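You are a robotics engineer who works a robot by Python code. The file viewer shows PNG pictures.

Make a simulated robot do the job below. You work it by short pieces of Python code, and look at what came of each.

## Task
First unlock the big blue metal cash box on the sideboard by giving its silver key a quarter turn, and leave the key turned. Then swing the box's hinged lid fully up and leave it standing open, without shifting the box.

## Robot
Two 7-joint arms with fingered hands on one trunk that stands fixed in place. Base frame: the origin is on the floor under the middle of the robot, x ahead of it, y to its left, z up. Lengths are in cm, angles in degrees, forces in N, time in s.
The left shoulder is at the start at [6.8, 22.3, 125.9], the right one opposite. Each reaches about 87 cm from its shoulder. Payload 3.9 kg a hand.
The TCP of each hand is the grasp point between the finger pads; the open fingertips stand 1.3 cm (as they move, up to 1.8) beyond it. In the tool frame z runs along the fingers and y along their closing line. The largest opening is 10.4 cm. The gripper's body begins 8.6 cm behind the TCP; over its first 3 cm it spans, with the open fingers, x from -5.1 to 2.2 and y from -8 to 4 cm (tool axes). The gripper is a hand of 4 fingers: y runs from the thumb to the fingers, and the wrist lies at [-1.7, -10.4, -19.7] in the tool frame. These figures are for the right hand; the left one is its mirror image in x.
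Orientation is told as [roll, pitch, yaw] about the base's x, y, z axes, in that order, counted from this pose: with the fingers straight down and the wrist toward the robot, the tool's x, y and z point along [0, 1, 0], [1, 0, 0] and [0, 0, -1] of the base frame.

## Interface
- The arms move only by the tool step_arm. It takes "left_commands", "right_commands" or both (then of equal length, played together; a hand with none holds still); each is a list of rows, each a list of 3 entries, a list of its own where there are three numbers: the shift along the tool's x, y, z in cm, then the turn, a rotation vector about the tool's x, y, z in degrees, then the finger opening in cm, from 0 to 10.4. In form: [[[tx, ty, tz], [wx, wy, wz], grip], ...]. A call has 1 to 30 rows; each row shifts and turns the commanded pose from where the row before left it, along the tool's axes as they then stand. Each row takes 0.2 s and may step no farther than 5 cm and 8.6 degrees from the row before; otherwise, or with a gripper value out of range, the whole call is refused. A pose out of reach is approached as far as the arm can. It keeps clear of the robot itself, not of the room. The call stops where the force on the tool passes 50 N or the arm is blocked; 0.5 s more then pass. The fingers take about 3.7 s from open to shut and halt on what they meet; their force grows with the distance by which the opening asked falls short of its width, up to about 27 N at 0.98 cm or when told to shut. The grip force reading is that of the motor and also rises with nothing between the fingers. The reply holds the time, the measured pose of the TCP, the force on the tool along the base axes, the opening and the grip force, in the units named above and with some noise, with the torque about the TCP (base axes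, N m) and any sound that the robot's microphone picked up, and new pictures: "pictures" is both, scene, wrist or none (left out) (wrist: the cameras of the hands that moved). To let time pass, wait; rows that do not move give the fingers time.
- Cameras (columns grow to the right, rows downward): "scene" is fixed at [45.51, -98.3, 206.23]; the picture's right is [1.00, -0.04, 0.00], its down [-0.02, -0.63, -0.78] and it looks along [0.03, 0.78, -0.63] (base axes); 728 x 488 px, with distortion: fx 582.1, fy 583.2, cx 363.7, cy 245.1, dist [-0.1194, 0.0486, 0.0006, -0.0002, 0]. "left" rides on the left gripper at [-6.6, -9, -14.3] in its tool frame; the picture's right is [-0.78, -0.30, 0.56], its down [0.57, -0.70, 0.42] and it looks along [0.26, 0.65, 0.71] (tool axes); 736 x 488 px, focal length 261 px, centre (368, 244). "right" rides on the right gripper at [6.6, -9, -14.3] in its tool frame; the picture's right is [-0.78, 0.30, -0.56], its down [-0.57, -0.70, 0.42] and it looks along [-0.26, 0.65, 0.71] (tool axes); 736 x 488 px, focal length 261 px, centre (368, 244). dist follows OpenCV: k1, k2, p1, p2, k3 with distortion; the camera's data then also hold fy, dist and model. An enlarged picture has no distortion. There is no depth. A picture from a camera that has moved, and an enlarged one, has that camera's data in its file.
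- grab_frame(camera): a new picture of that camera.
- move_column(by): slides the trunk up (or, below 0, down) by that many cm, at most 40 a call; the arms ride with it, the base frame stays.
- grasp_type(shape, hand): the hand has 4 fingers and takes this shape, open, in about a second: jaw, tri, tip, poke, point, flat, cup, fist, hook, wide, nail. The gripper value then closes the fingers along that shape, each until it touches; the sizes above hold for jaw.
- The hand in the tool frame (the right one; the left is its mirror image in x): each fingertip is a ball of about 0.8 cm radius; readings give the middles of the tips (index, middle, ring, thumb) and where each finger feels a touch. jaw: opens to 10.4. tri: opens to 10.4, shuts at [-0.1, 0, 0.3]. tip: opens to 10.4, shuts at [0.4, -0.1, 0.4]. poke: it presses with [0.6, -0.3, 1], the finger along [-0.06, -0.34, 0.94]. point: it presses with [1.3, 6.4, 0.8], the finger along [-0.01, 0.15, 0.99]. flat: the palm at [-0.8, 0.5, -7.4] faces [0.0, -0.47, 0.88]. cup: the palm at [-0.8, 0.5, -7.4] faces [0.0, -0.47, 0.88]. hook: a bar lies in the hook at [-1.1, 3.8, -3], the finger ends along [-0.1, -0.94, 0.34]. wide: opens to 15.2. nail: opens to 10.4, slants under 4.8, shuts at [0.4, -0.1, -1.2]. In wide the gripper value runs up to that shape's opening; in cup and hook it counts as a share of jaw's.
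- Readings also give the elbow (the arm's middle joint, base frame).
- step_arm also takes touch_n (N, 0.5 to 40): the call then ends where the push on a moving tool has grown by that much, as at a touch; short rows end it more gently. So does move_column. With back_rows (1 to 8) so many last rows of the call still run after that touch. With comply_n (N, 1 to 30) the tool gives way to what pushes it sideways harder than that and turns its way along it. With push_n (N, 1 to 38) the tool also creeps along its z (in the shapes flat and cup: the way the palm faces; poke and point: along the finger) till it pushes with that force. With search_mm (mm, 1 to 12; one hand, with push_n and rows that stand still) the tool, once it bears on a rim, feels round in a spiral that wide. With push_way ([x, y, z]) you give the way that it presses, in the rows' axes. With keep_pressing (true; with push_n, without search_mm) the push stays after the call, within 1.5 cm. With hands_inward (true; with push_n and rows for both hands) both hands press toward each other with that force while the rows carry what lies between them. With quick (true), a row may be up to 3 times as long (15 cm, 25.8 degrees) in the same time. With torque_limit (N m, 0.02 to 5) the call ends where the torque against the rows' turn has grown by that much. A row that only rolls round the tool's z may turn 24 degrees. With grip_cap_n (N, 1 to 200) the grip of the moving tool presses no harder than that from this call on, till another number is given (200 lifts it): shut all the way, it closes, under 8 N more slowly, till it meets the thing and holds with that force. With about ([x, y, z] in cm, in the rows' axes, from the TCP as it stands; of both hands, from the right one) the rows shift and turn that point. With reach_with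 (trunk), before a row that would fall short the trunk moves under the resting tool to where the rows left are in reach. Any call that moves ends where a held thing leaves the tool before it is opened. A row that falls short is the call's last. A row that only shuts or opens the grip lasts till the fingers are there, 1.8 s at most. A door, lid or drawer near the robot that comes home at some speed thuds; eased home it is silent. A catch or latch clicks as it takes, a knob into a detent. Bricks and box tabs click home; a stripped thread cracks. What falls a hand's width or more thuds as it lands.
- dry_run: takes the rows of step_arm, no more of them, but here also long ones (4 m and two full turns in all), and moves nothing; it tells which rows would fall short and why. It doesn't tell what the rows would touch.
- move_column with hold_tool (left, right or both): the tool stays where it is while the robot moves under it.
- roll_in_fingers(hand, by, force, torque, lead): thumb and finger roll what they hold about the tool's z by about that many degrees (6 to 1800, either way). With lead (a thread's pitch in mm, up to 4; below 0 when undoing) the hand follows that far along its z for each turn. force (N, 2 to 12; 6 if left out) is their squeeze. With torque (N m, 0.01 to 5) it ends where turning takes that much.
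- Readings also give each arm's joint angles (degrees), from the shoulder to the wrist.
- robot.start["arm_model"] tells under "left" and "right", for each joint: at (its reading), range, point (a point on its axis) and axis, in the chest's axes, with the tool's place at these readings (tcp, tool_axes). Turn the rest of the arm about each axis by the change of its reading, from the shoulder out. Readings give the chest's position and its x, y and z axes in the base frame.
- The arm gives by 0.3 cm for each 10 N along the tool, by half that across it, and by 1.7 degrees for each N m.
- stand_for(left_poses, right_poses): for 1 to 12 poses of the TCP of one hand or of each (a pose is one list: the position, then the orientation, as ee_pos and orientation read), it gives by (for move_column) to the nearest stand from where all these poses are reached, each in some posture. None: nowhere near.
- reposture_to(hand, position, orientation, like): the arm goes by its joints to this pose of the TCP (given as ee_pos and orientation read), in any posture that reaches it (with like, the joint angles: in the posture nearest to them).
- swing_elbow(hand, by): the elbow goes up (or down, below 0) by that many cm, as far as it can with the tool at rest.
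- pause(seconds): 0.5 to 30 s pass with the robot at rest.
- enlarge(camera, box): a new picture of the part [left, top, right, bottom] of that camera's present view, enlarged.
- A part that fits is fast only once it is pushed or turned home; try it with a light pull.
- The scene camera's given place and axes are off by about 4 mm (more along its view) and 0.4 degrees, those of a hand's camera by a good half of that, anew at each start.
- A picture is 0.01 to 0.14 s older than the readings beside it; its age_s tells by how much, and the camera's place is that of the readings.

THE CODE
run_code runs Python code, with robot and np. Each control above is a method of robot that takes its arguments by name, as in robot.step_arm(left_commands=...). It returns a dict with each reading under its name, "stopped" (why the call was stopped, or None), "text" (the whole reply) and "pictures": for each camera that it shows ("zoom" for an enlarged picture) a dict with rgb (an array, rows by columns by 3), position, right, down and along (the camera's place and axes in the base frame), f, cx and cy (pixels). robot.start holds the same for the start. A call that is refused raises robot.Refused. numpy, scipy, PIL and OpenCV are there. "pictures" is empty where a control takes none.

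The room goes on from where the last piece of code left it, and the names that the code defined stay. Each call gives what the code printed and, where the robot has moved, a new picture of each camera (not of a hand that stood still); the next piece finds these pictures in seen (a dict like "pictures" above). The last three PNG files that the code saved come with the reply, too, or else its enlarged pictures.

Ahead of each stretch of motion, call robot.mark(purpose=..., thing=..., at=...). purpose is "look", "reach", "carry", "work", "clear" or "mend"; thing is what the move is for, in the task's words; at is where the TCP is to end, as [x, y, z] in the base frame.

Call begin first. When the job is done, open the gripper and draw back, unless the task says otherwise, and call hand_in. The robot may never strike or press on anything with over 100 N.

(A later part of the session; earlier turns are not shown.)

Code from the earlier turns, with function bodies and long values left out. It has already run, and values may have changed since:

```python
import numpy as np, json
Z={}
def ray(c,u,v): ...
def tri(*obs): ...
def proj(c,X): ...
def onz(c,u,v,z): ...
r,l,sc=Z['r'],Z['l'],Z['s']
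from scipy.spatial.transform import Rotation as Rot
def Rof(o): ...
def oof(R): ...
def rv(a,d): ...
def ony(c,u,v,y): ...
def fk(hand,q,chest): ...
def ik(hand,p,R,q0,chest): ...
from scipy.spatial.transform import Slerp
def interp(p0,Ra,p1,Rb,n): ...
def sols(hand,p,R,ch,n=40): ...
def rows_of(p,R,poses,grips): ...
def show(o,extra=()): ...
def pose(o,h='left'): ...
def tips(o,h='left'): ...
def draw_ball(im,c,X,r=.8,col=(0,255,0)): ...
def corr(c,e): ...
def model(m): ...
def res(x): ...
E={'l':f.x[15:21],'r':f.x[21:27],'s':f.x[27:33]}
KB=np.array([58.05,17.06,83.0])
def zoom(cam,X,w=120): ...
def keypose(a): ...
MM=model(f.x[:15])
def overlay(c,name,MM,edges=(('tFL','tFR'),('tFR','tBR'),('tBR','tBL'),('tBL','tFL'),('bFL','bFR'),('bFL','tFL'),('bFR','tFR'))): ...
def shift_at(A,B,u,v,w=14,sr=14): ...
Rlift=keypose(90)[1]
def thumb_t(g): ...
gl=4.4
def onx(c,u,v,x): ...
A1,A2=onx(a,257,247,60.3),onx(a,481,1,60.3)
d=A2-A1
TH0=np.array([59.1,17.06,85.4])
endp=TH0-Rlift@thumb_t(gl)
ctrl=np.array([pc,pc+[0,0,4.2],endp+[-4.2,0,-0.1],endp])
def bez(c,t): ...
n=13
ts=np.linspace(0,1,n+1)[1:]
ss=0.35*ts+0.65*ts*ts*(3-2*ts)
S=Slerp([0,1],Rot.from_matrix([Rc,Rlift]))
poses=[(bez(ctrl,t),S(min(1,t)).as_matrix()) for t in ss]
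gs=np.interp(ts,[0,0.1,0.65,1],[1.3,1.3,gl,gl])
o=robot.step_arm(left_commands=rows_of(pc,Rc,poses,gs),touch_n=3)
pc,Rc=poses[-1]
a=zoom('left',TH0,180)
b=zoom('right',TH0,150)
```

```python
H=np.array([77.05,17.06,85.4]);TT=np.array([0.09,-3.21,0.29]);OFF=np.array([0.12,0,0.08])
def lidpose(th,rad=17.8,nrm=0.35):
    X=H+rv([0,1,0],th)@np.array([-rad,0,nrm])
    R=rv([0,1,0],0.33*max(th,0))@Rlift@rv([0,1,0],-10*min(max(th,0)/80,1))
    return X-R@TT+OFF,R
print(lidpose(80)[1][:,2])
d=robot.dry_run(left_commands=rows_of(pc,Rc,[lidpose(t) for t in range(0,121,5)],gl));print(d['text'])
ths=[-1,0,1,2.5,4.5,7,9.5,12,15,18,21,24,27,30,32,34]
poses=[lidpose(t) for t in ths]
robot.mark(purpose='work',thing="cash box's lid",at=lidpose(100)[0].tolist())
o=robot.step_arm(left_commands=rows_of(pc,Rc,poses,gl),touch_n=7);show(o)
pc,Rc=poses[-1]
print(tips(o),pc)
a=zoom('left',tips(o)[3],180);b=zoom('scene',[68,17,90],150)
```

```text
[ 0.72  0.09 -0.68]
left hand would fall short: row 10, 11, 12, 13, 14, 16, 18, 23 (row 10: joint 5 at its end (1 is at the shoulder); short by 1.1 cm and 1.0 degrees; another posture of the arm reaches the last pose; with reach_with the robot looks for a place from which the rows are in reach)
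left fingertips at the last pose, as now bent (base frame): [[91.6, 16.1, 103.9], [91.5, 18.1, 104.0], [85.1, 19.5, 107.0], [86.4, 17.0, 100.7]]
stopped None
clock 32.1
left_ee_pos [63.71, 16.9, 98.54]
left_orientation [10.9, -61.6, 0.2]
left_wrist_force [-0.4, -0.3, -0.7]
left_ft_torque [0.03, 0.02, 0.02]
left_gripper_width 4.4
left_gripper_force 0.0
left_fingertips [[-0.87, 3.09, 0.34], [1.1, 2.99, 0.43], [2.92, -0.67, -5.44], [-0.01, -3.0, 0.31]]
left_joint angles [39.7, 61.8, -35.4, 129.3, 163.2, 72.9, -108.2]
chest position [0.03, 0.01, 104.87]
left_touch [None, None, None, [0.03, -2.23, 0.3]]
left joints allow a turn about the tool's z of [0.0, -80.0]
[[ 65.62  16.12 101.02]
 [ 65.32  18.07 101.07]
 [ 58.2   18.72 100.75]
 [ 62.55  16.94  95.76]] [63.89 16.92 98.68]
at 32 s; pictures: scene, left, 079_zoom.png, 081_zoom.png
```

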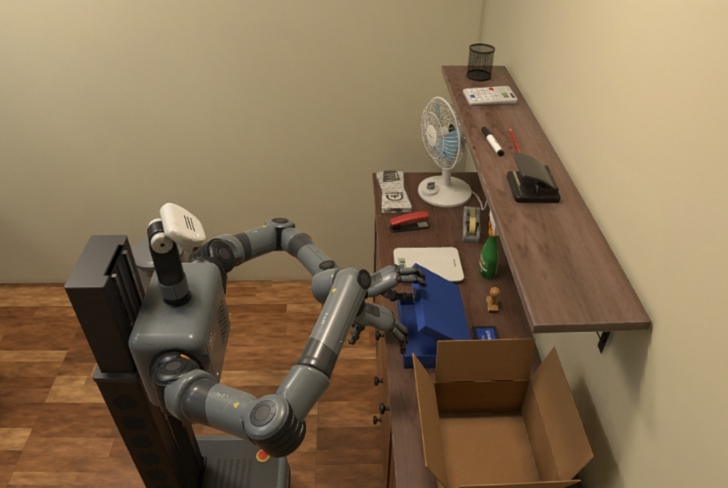

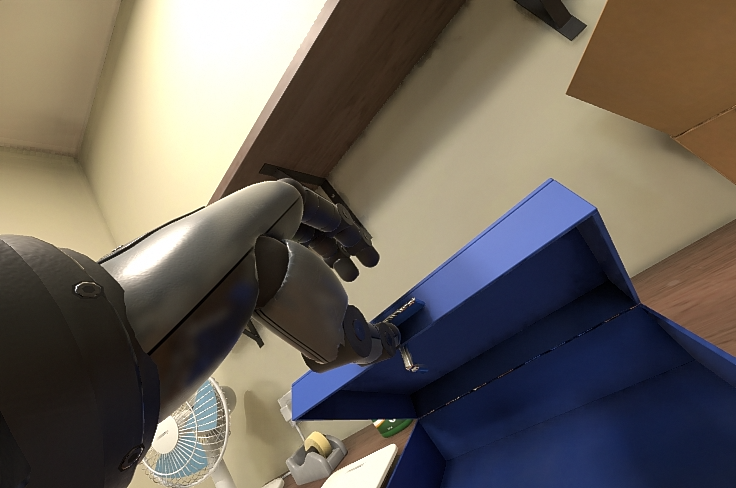

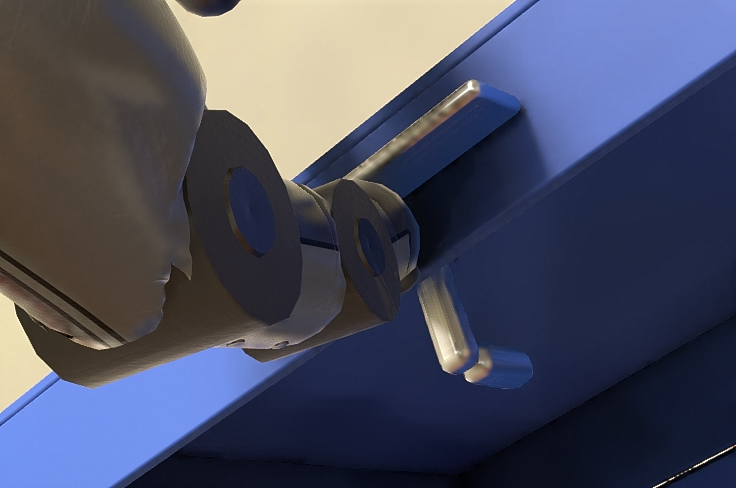

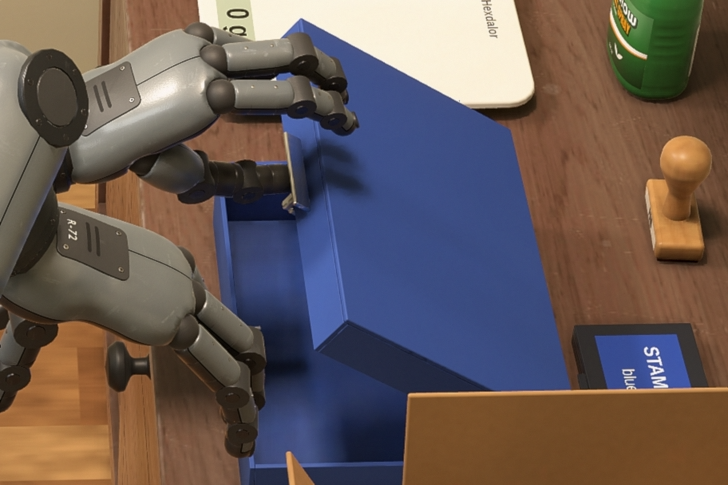

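```python
cl=corr(seen['left'],E['l'])
pts={'tFR':tri((cl,552,178),(b,347,320)),'sFR':tri((cl,598,209),(b,315,348))}
for k,(X,e) in pts.items():
    v=X-H;v0=MM[k]-H;print(k,X,e,np.hypot(v[0],v[2]),np.hypot(v0[0],v0[2]),np.degrees(np.arctan2(v[2],-v[0])-np.arctan2(v0[2],-v0[0])))
print('hinge',ony(cl,641,304,4.6))
X=ony(a,473,88,14.12);v=X-H;print('lipFR',X,np.hypot(v[0],v[2]),rv([0,1,0],-34.5)@v,'thumb',rv([0,1,0],-34.5)@(tips(o)[3]-H))
R34=lidpose(34)[1];OFF2=np.array([0.16,0,0.11]);TT2=np.array([0.0,-3.02,0.31])
loc34=rv([0,1,0],-34)@(pc-OFF2+R34@TT2-H);print(loc34)
def lid2(th,pitch,yaw,roll):
    t=(th-34)/66
    X=H+rv([0,1,0],th)@(loc34+[-0.1*min(1,3*t),0,0])
    R=rv([0,1,0],pitch*t)@R34@rv([0,1,0],yaw*t)@rv([0,0,1],roll*t)
    return X-R@TT2+OFF2,R
for prm in [(22,0,0),(22,10,0),(10,0,0),(10,10,0),(22,0,-20),(22,10,-20),(10,0,-20),(22,-15,0),(22,20,0)]:
    d=robot.dry_run(left_commands=rows_of(pc,Rc,[lid2(t,*prm) for t in range(37,119,3)],gl));print(prm,d['text'][:200])
```

```text
tFR [64.9   4.54 97.18] [0.01, 0.01] 16.92409659169718 16.969064155113 34.61589068421057
sFR [63.32  4.59 94.88] [0.08, 0.08] 16.68588529865398 16.73712331569335 34.72345700910564
hinge [77.31  4.6  85.19]
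lipFR [62.84 14.12 96.58] 18.084438705080885 [-18.05  -2.94   1.16] thumb [-17.81  -0.12   0.32]
[-17.8   -0.08   0.5 ]
(22, 0, 0) left hand would fall short: row 4, 8, 13, 20 (row 4: joint 5 at its end (1 is at the shoulder); short by 0.4 cm and 0.0 degrees; another posture of the arm reaches the last pose; with reach_with the r
(22, 10, 0) every row is in reach
left fingertips at the last pose, as now bent (base frame): [[91.1, 16.2, 104.0], [90.7, 18.0, 104.6], [84.2, 17.4, 107.6], [85.9, 16.9, 101.0]]
(10, 0, 0) left hand would fall short: row 12 (row 12: joint 5, 7 at its end (1 is at the shoulder); short by 1.0 cm and 1.0 degrees; another posture of the arm reaches the last pose; with reach_with the robot l
(10, 10, 0) every row is in reach
left fingertips at the last pose, as now bent (base frame): [[90.2, 16.1, 105.2], [89.6, 18.0, 105.7], [82.6, 17.4, 106.9], [85.9, 16.9, 101.0]]
(22, 0, -20) every row is in reach
left fingertips at the last pose, as now bent (base frame): [[90.7, 18.7, 104.4], [89.8, 20.5, 104.2], [83.1, 19.5, 106.7], [86.0, 16.9, 101.0]]
(22, 10, -20) every row is in reach
left fingertips at the last pose, as now bent (base frame): [[90.4, 18.6, 104.7], [89.3, 20.3, 104.8], [82.9, 18.1, 107.0], [86.0, 17.0, 101.0]]
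(10, 0, -20) every row is in reach
left fingertips at the last pose, as now bent (base frame): [[89.6, 18.7, 105.5], [88.8, 20.5, 105.1], [81.7, 19.5, 105.7], [85.9, 16.9, 101.0]]
(22, -15, 0) left hand would fall short: row 3, 4, 5, 6, 7, 8, 9, 10, 11, 12, 13, 14, 15, 16, 17, 18, 19, 20, 21, 22, 23, 25, 27 (row 3: joint 5 at its end (1 is at the shoulder); short by 0.8 cm and 1.0 degrees; 
(22, 20, 0) every row is in reach
left fingertips at the last pose, as now bent (base frame): [[91.3, 16.3, 103.8], [90.6, 17.9, 104.8], [84.3, 16.0, 107.6], [85.9, 17.0, 101.0]]
at 32 s; pictures: scene
```

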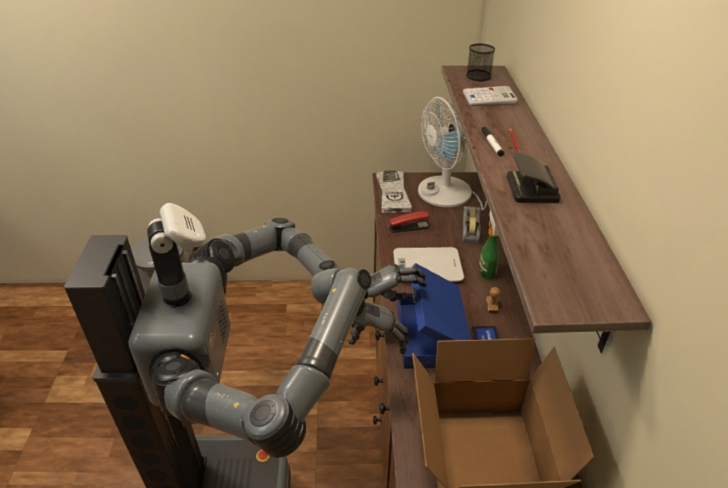

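```python
prm=(20,5,-20)
ths=[36,39,42,45,48,51,54,57,60,63,66,69,72,75,78,80,82,84,86]
poses=[lid2(t,*prm) for t in ths]
rows=rows_of(pc,Rc,poses,gl)
d=robot.dry_run(left_commands=rows);print(d['text'][:100])
assert d['text'].startswith('every')
o=robot.step_arm(left_commands=rows,touch_n=4);show(o)
pc,Rc=poses[-1]
print(tips(o),pc)
a=zoom('left',tips(o)[3],240);b=zoom('scene',[72,17,92],150)
```

```text
every row is in reach
left fingertips at the last pose, as now bent (base frame): [[80.5, 17.7, 107.
stopped None
clock 39.1
left_ee_pos [78.13, 17.71, 105.62]
left_orientation [-2.5, -47.8, 23.2]
left_wrist_force [0.1, 0.2, -0.6]
left_ft_torque [0.0, -0.03, 0.0]
left_gripper_width 4.51
left_gripper_force 0.0
left_fingertips [[-0.87, 3.09, 0.34], [1.1, 2.99, 0.43], [2.92, -0.67, -5.44], [-0.08, -3.17, 0.27]]
left_joint angles [53.0, 22.2, -8.6, 91.5, 161.5, 70.0, -141.4]
chest position [0.04, -0.01, 104.84]
left joints allow a turn about the tool's z of [10.0, -100.0]
[[ 80.59  17.8  107.71]
 [ 79.88  19.63 107.51]
 [ 72.86  18.88 108.69]
 [ 76.39  16.86 103.09]] [ 78.11  17.69 105.84]
at 39 s; pictures: scene, left, 096_zoom.png, 098_zoom.png
```

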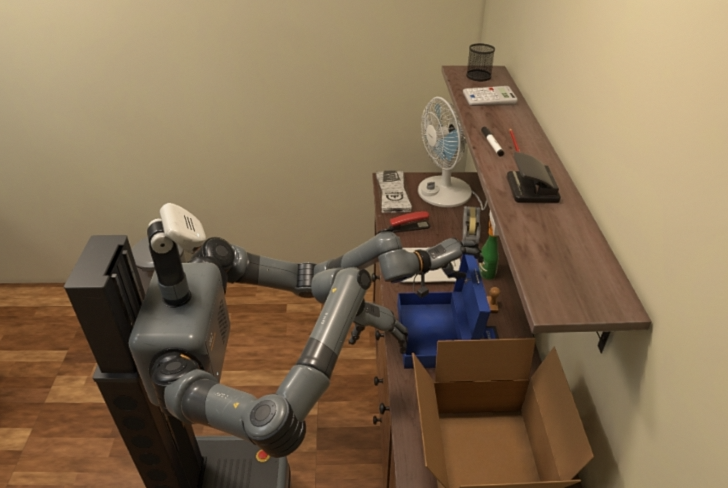

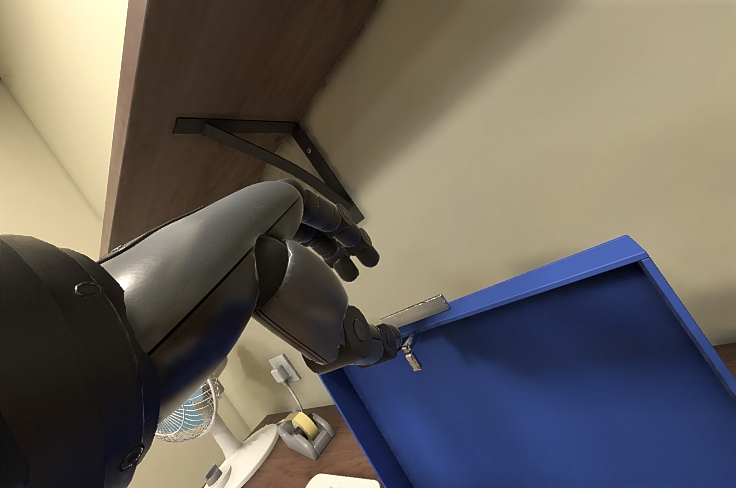

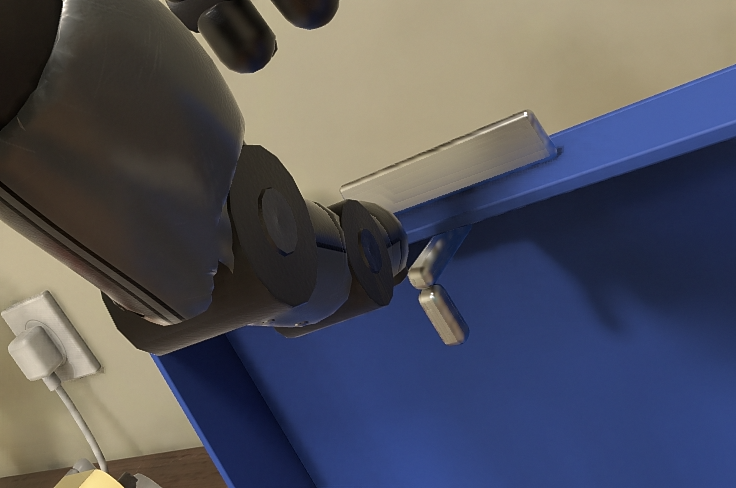

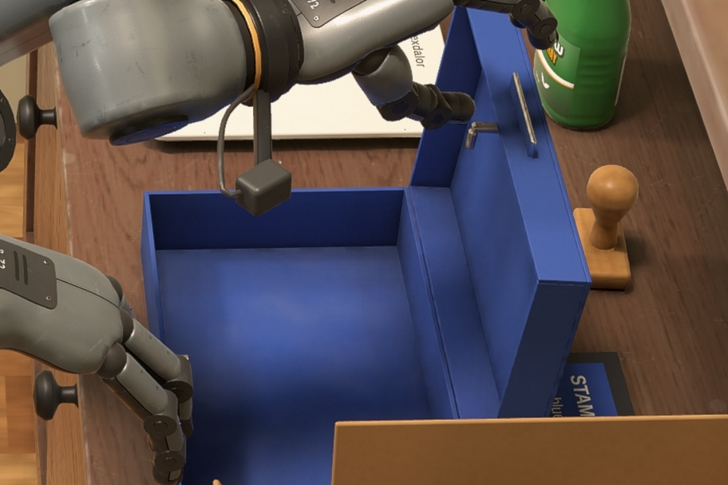

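```python
cl=corr(seen['left'],E['l'])
pts={'tFR':tri((cl,627,235),(b,589,283)),'sFR':tri((cl,649,256),(b,539,282))}
for k,(X,e) in pts.items():
    v=X-H;v0=MM[k]-H;print(k,X,e,np.hypot(v[0],v[2]),np.degrees(np.arctan2(v[2],-v[0])-np.arctan2(v0[2],-v0[0])))
b2=zoom('scene',[72,17,92],150);print(shift_at(b,b2,560,283,w=35))
rn=robot.enlarge(camera='right',box=[0,25,440,317])['pictures']['zoom']
for n,u,v in (('bFL',101,184),('bFR',432,391),('stamp',415,90)): print(n,shift_at(Z['r5'],rn,u,v))
```

```text
tFR [ 81.19   4.56 101.77] [0.02, 0.02] 16.88844586159558 94.70980068669557
sFR [ 78.51   4.56 101.82] [0.08, 0.08] 16.489054515852885 95.16952560115107
(array([0., 0.]), 1.0)
bFL (array([-1.4,  0. ]), 0.99)
bFR (array([0. , 0.6]), 0.98)
stamp (array([ -3.8, -14.4]), 0.46)
at 39 s; pictures: 101_zoom.png, 102_zoom.png
```

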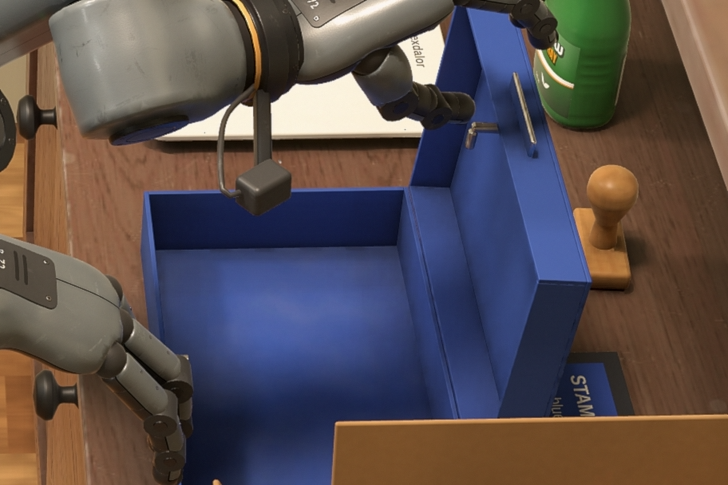

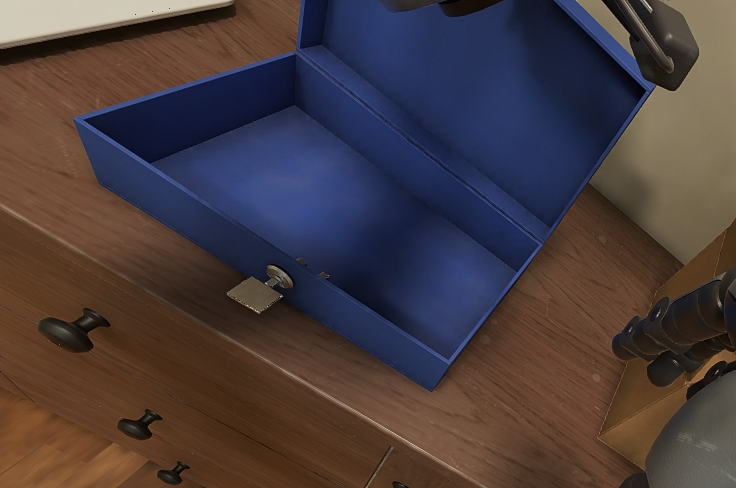

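```python
endp=np.array([60.,25.,108.])
robot.mark(purpose='clear',thing="cash box's lid",at=endp.tolist())
ctrl=np.array([pc,pc+[-5,0,3],endp+[5,-3,0],endp])
n=13;ts=np.linspace(0,1,n+1)[1:];ss=ts*ts*(3-2*ts)
for pit,yw in ((0,0),(-10,10),(-20,15)):
    poses=[(bez(ctrl,t),rv([0,0,1],yw*t)@rv([0,1,0],pit*t)@Rc) for t in ss]
    rows=rows_of(pc,Rc,poses,np.interp(ts,[0,.25,1],[gl,gl,10.4]))
    d=robot.dry_run(left_commands=rows);print(d['text'][:200])
    if d['text'].startswith('every'): break
assert d['text'].startswith('every')
o=robot.step_arm(left_commands=rows);show(o)
b3=zoom('scene',[72,17,92],150);print('lid',shift_at(b,b3,560,283,w=35))
sn=robot.enlarge(camera='scene',box=[360,275,510,375])['pictures']['zoom']
for n,u,v in (('bFR',211,448),('stamp',650,180),('pad',655,248),('flap',255,378)): print(n,shift_at(sc,sn,u,v))
k=zoom('right',KB,150)
```

```text
every row is in reach
left fingertips at the last pose, as now bent (base frame): [[62.3, 25.0, 109.9], [61.6, 26.9, 109.8], [54.6, 26.2, 111.0], [58.2, 24.2, 105.4]]
stopped None
clock 42.1
left_ee_pos [60.0, 24.99, 107.96]
left_orientation [-2.5, -47.8, 23.2]
left_wrist_force [-1.4, 0.4, -0.2]
left_ft_torque [0.0, 0.02, 0.0]
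left_gripper_width 9.57
left_gripper_force 0.0
left_fingertips [[-1.19, 5.74, 0.39], [1.1, 5.94, 0.28], [2.92, -0.67, -5.44], [0.1, -6.09, 0.08]]
left_joint angles [31.0, 6.8, 12.4, 134.3, 164.3, 81.3, -172.4]
chest position [0.06, 0.11, 104.84]
left joints allow a turn about the tool's z of [0.0, -80.0]
lid (array([0., 0.]), 0.99)
bFR (array([0.2, 0.2]), 0.99)
stamp (array([-0.4, -0.2]), 1.0)
pad (array([-0.2, -0.2]), 0.98)
flap (array([0.2, 0. ]), 0.89)
at 42 s; pictures: scene, left, 106_zoom.png, 107_zoom.png, 109_zoom.png
```

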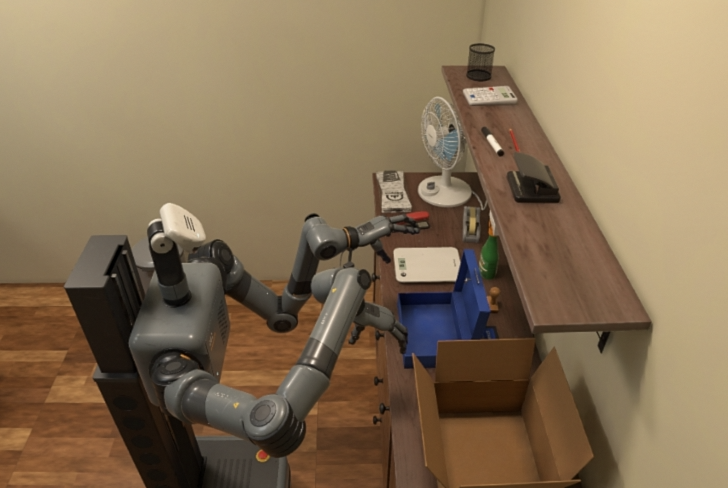

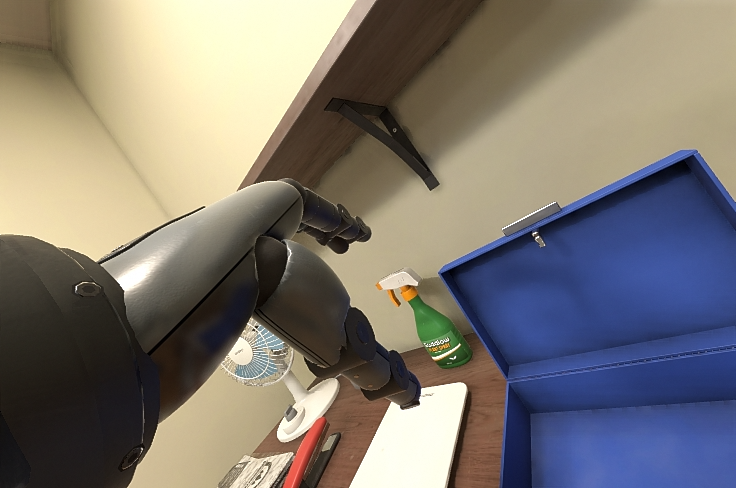

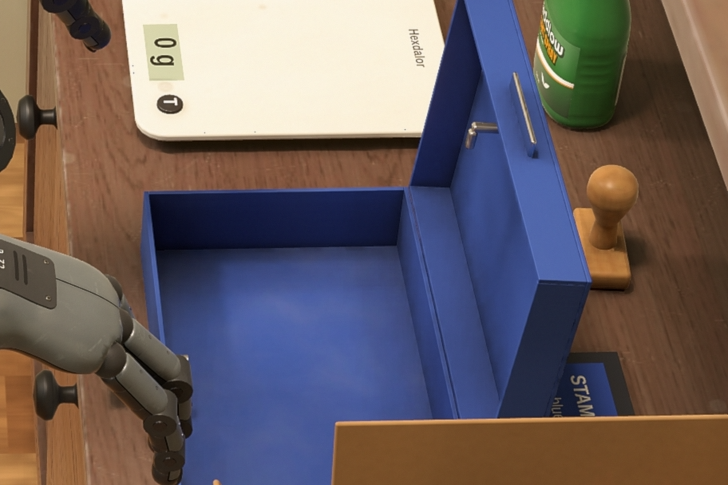

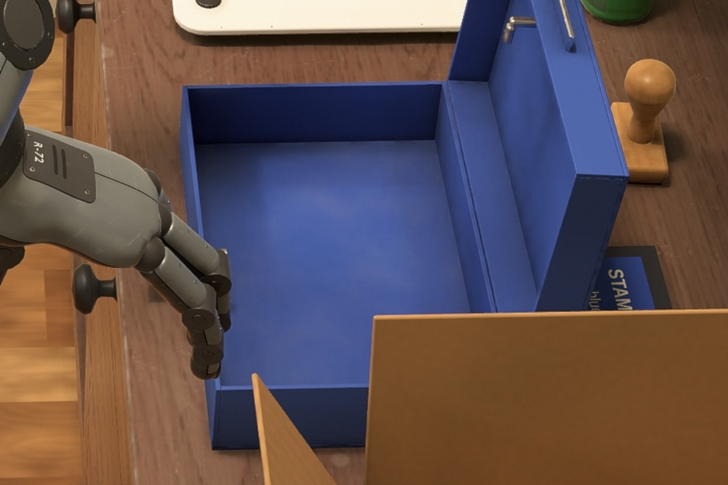

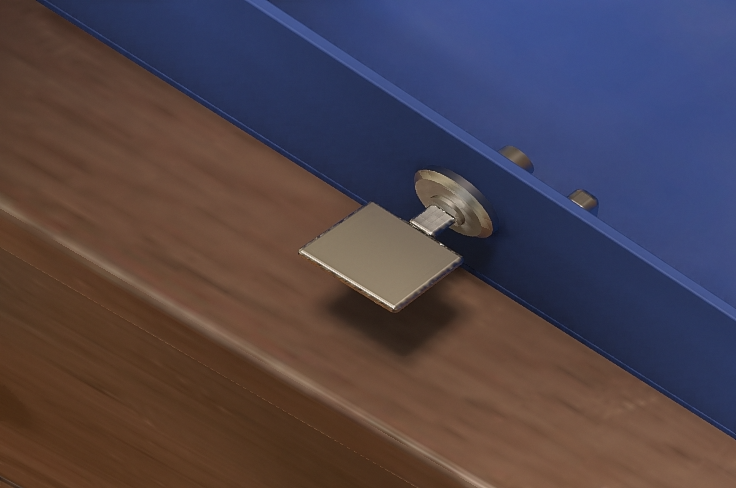

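Request:
hand_in()

```text
Handed in.
```

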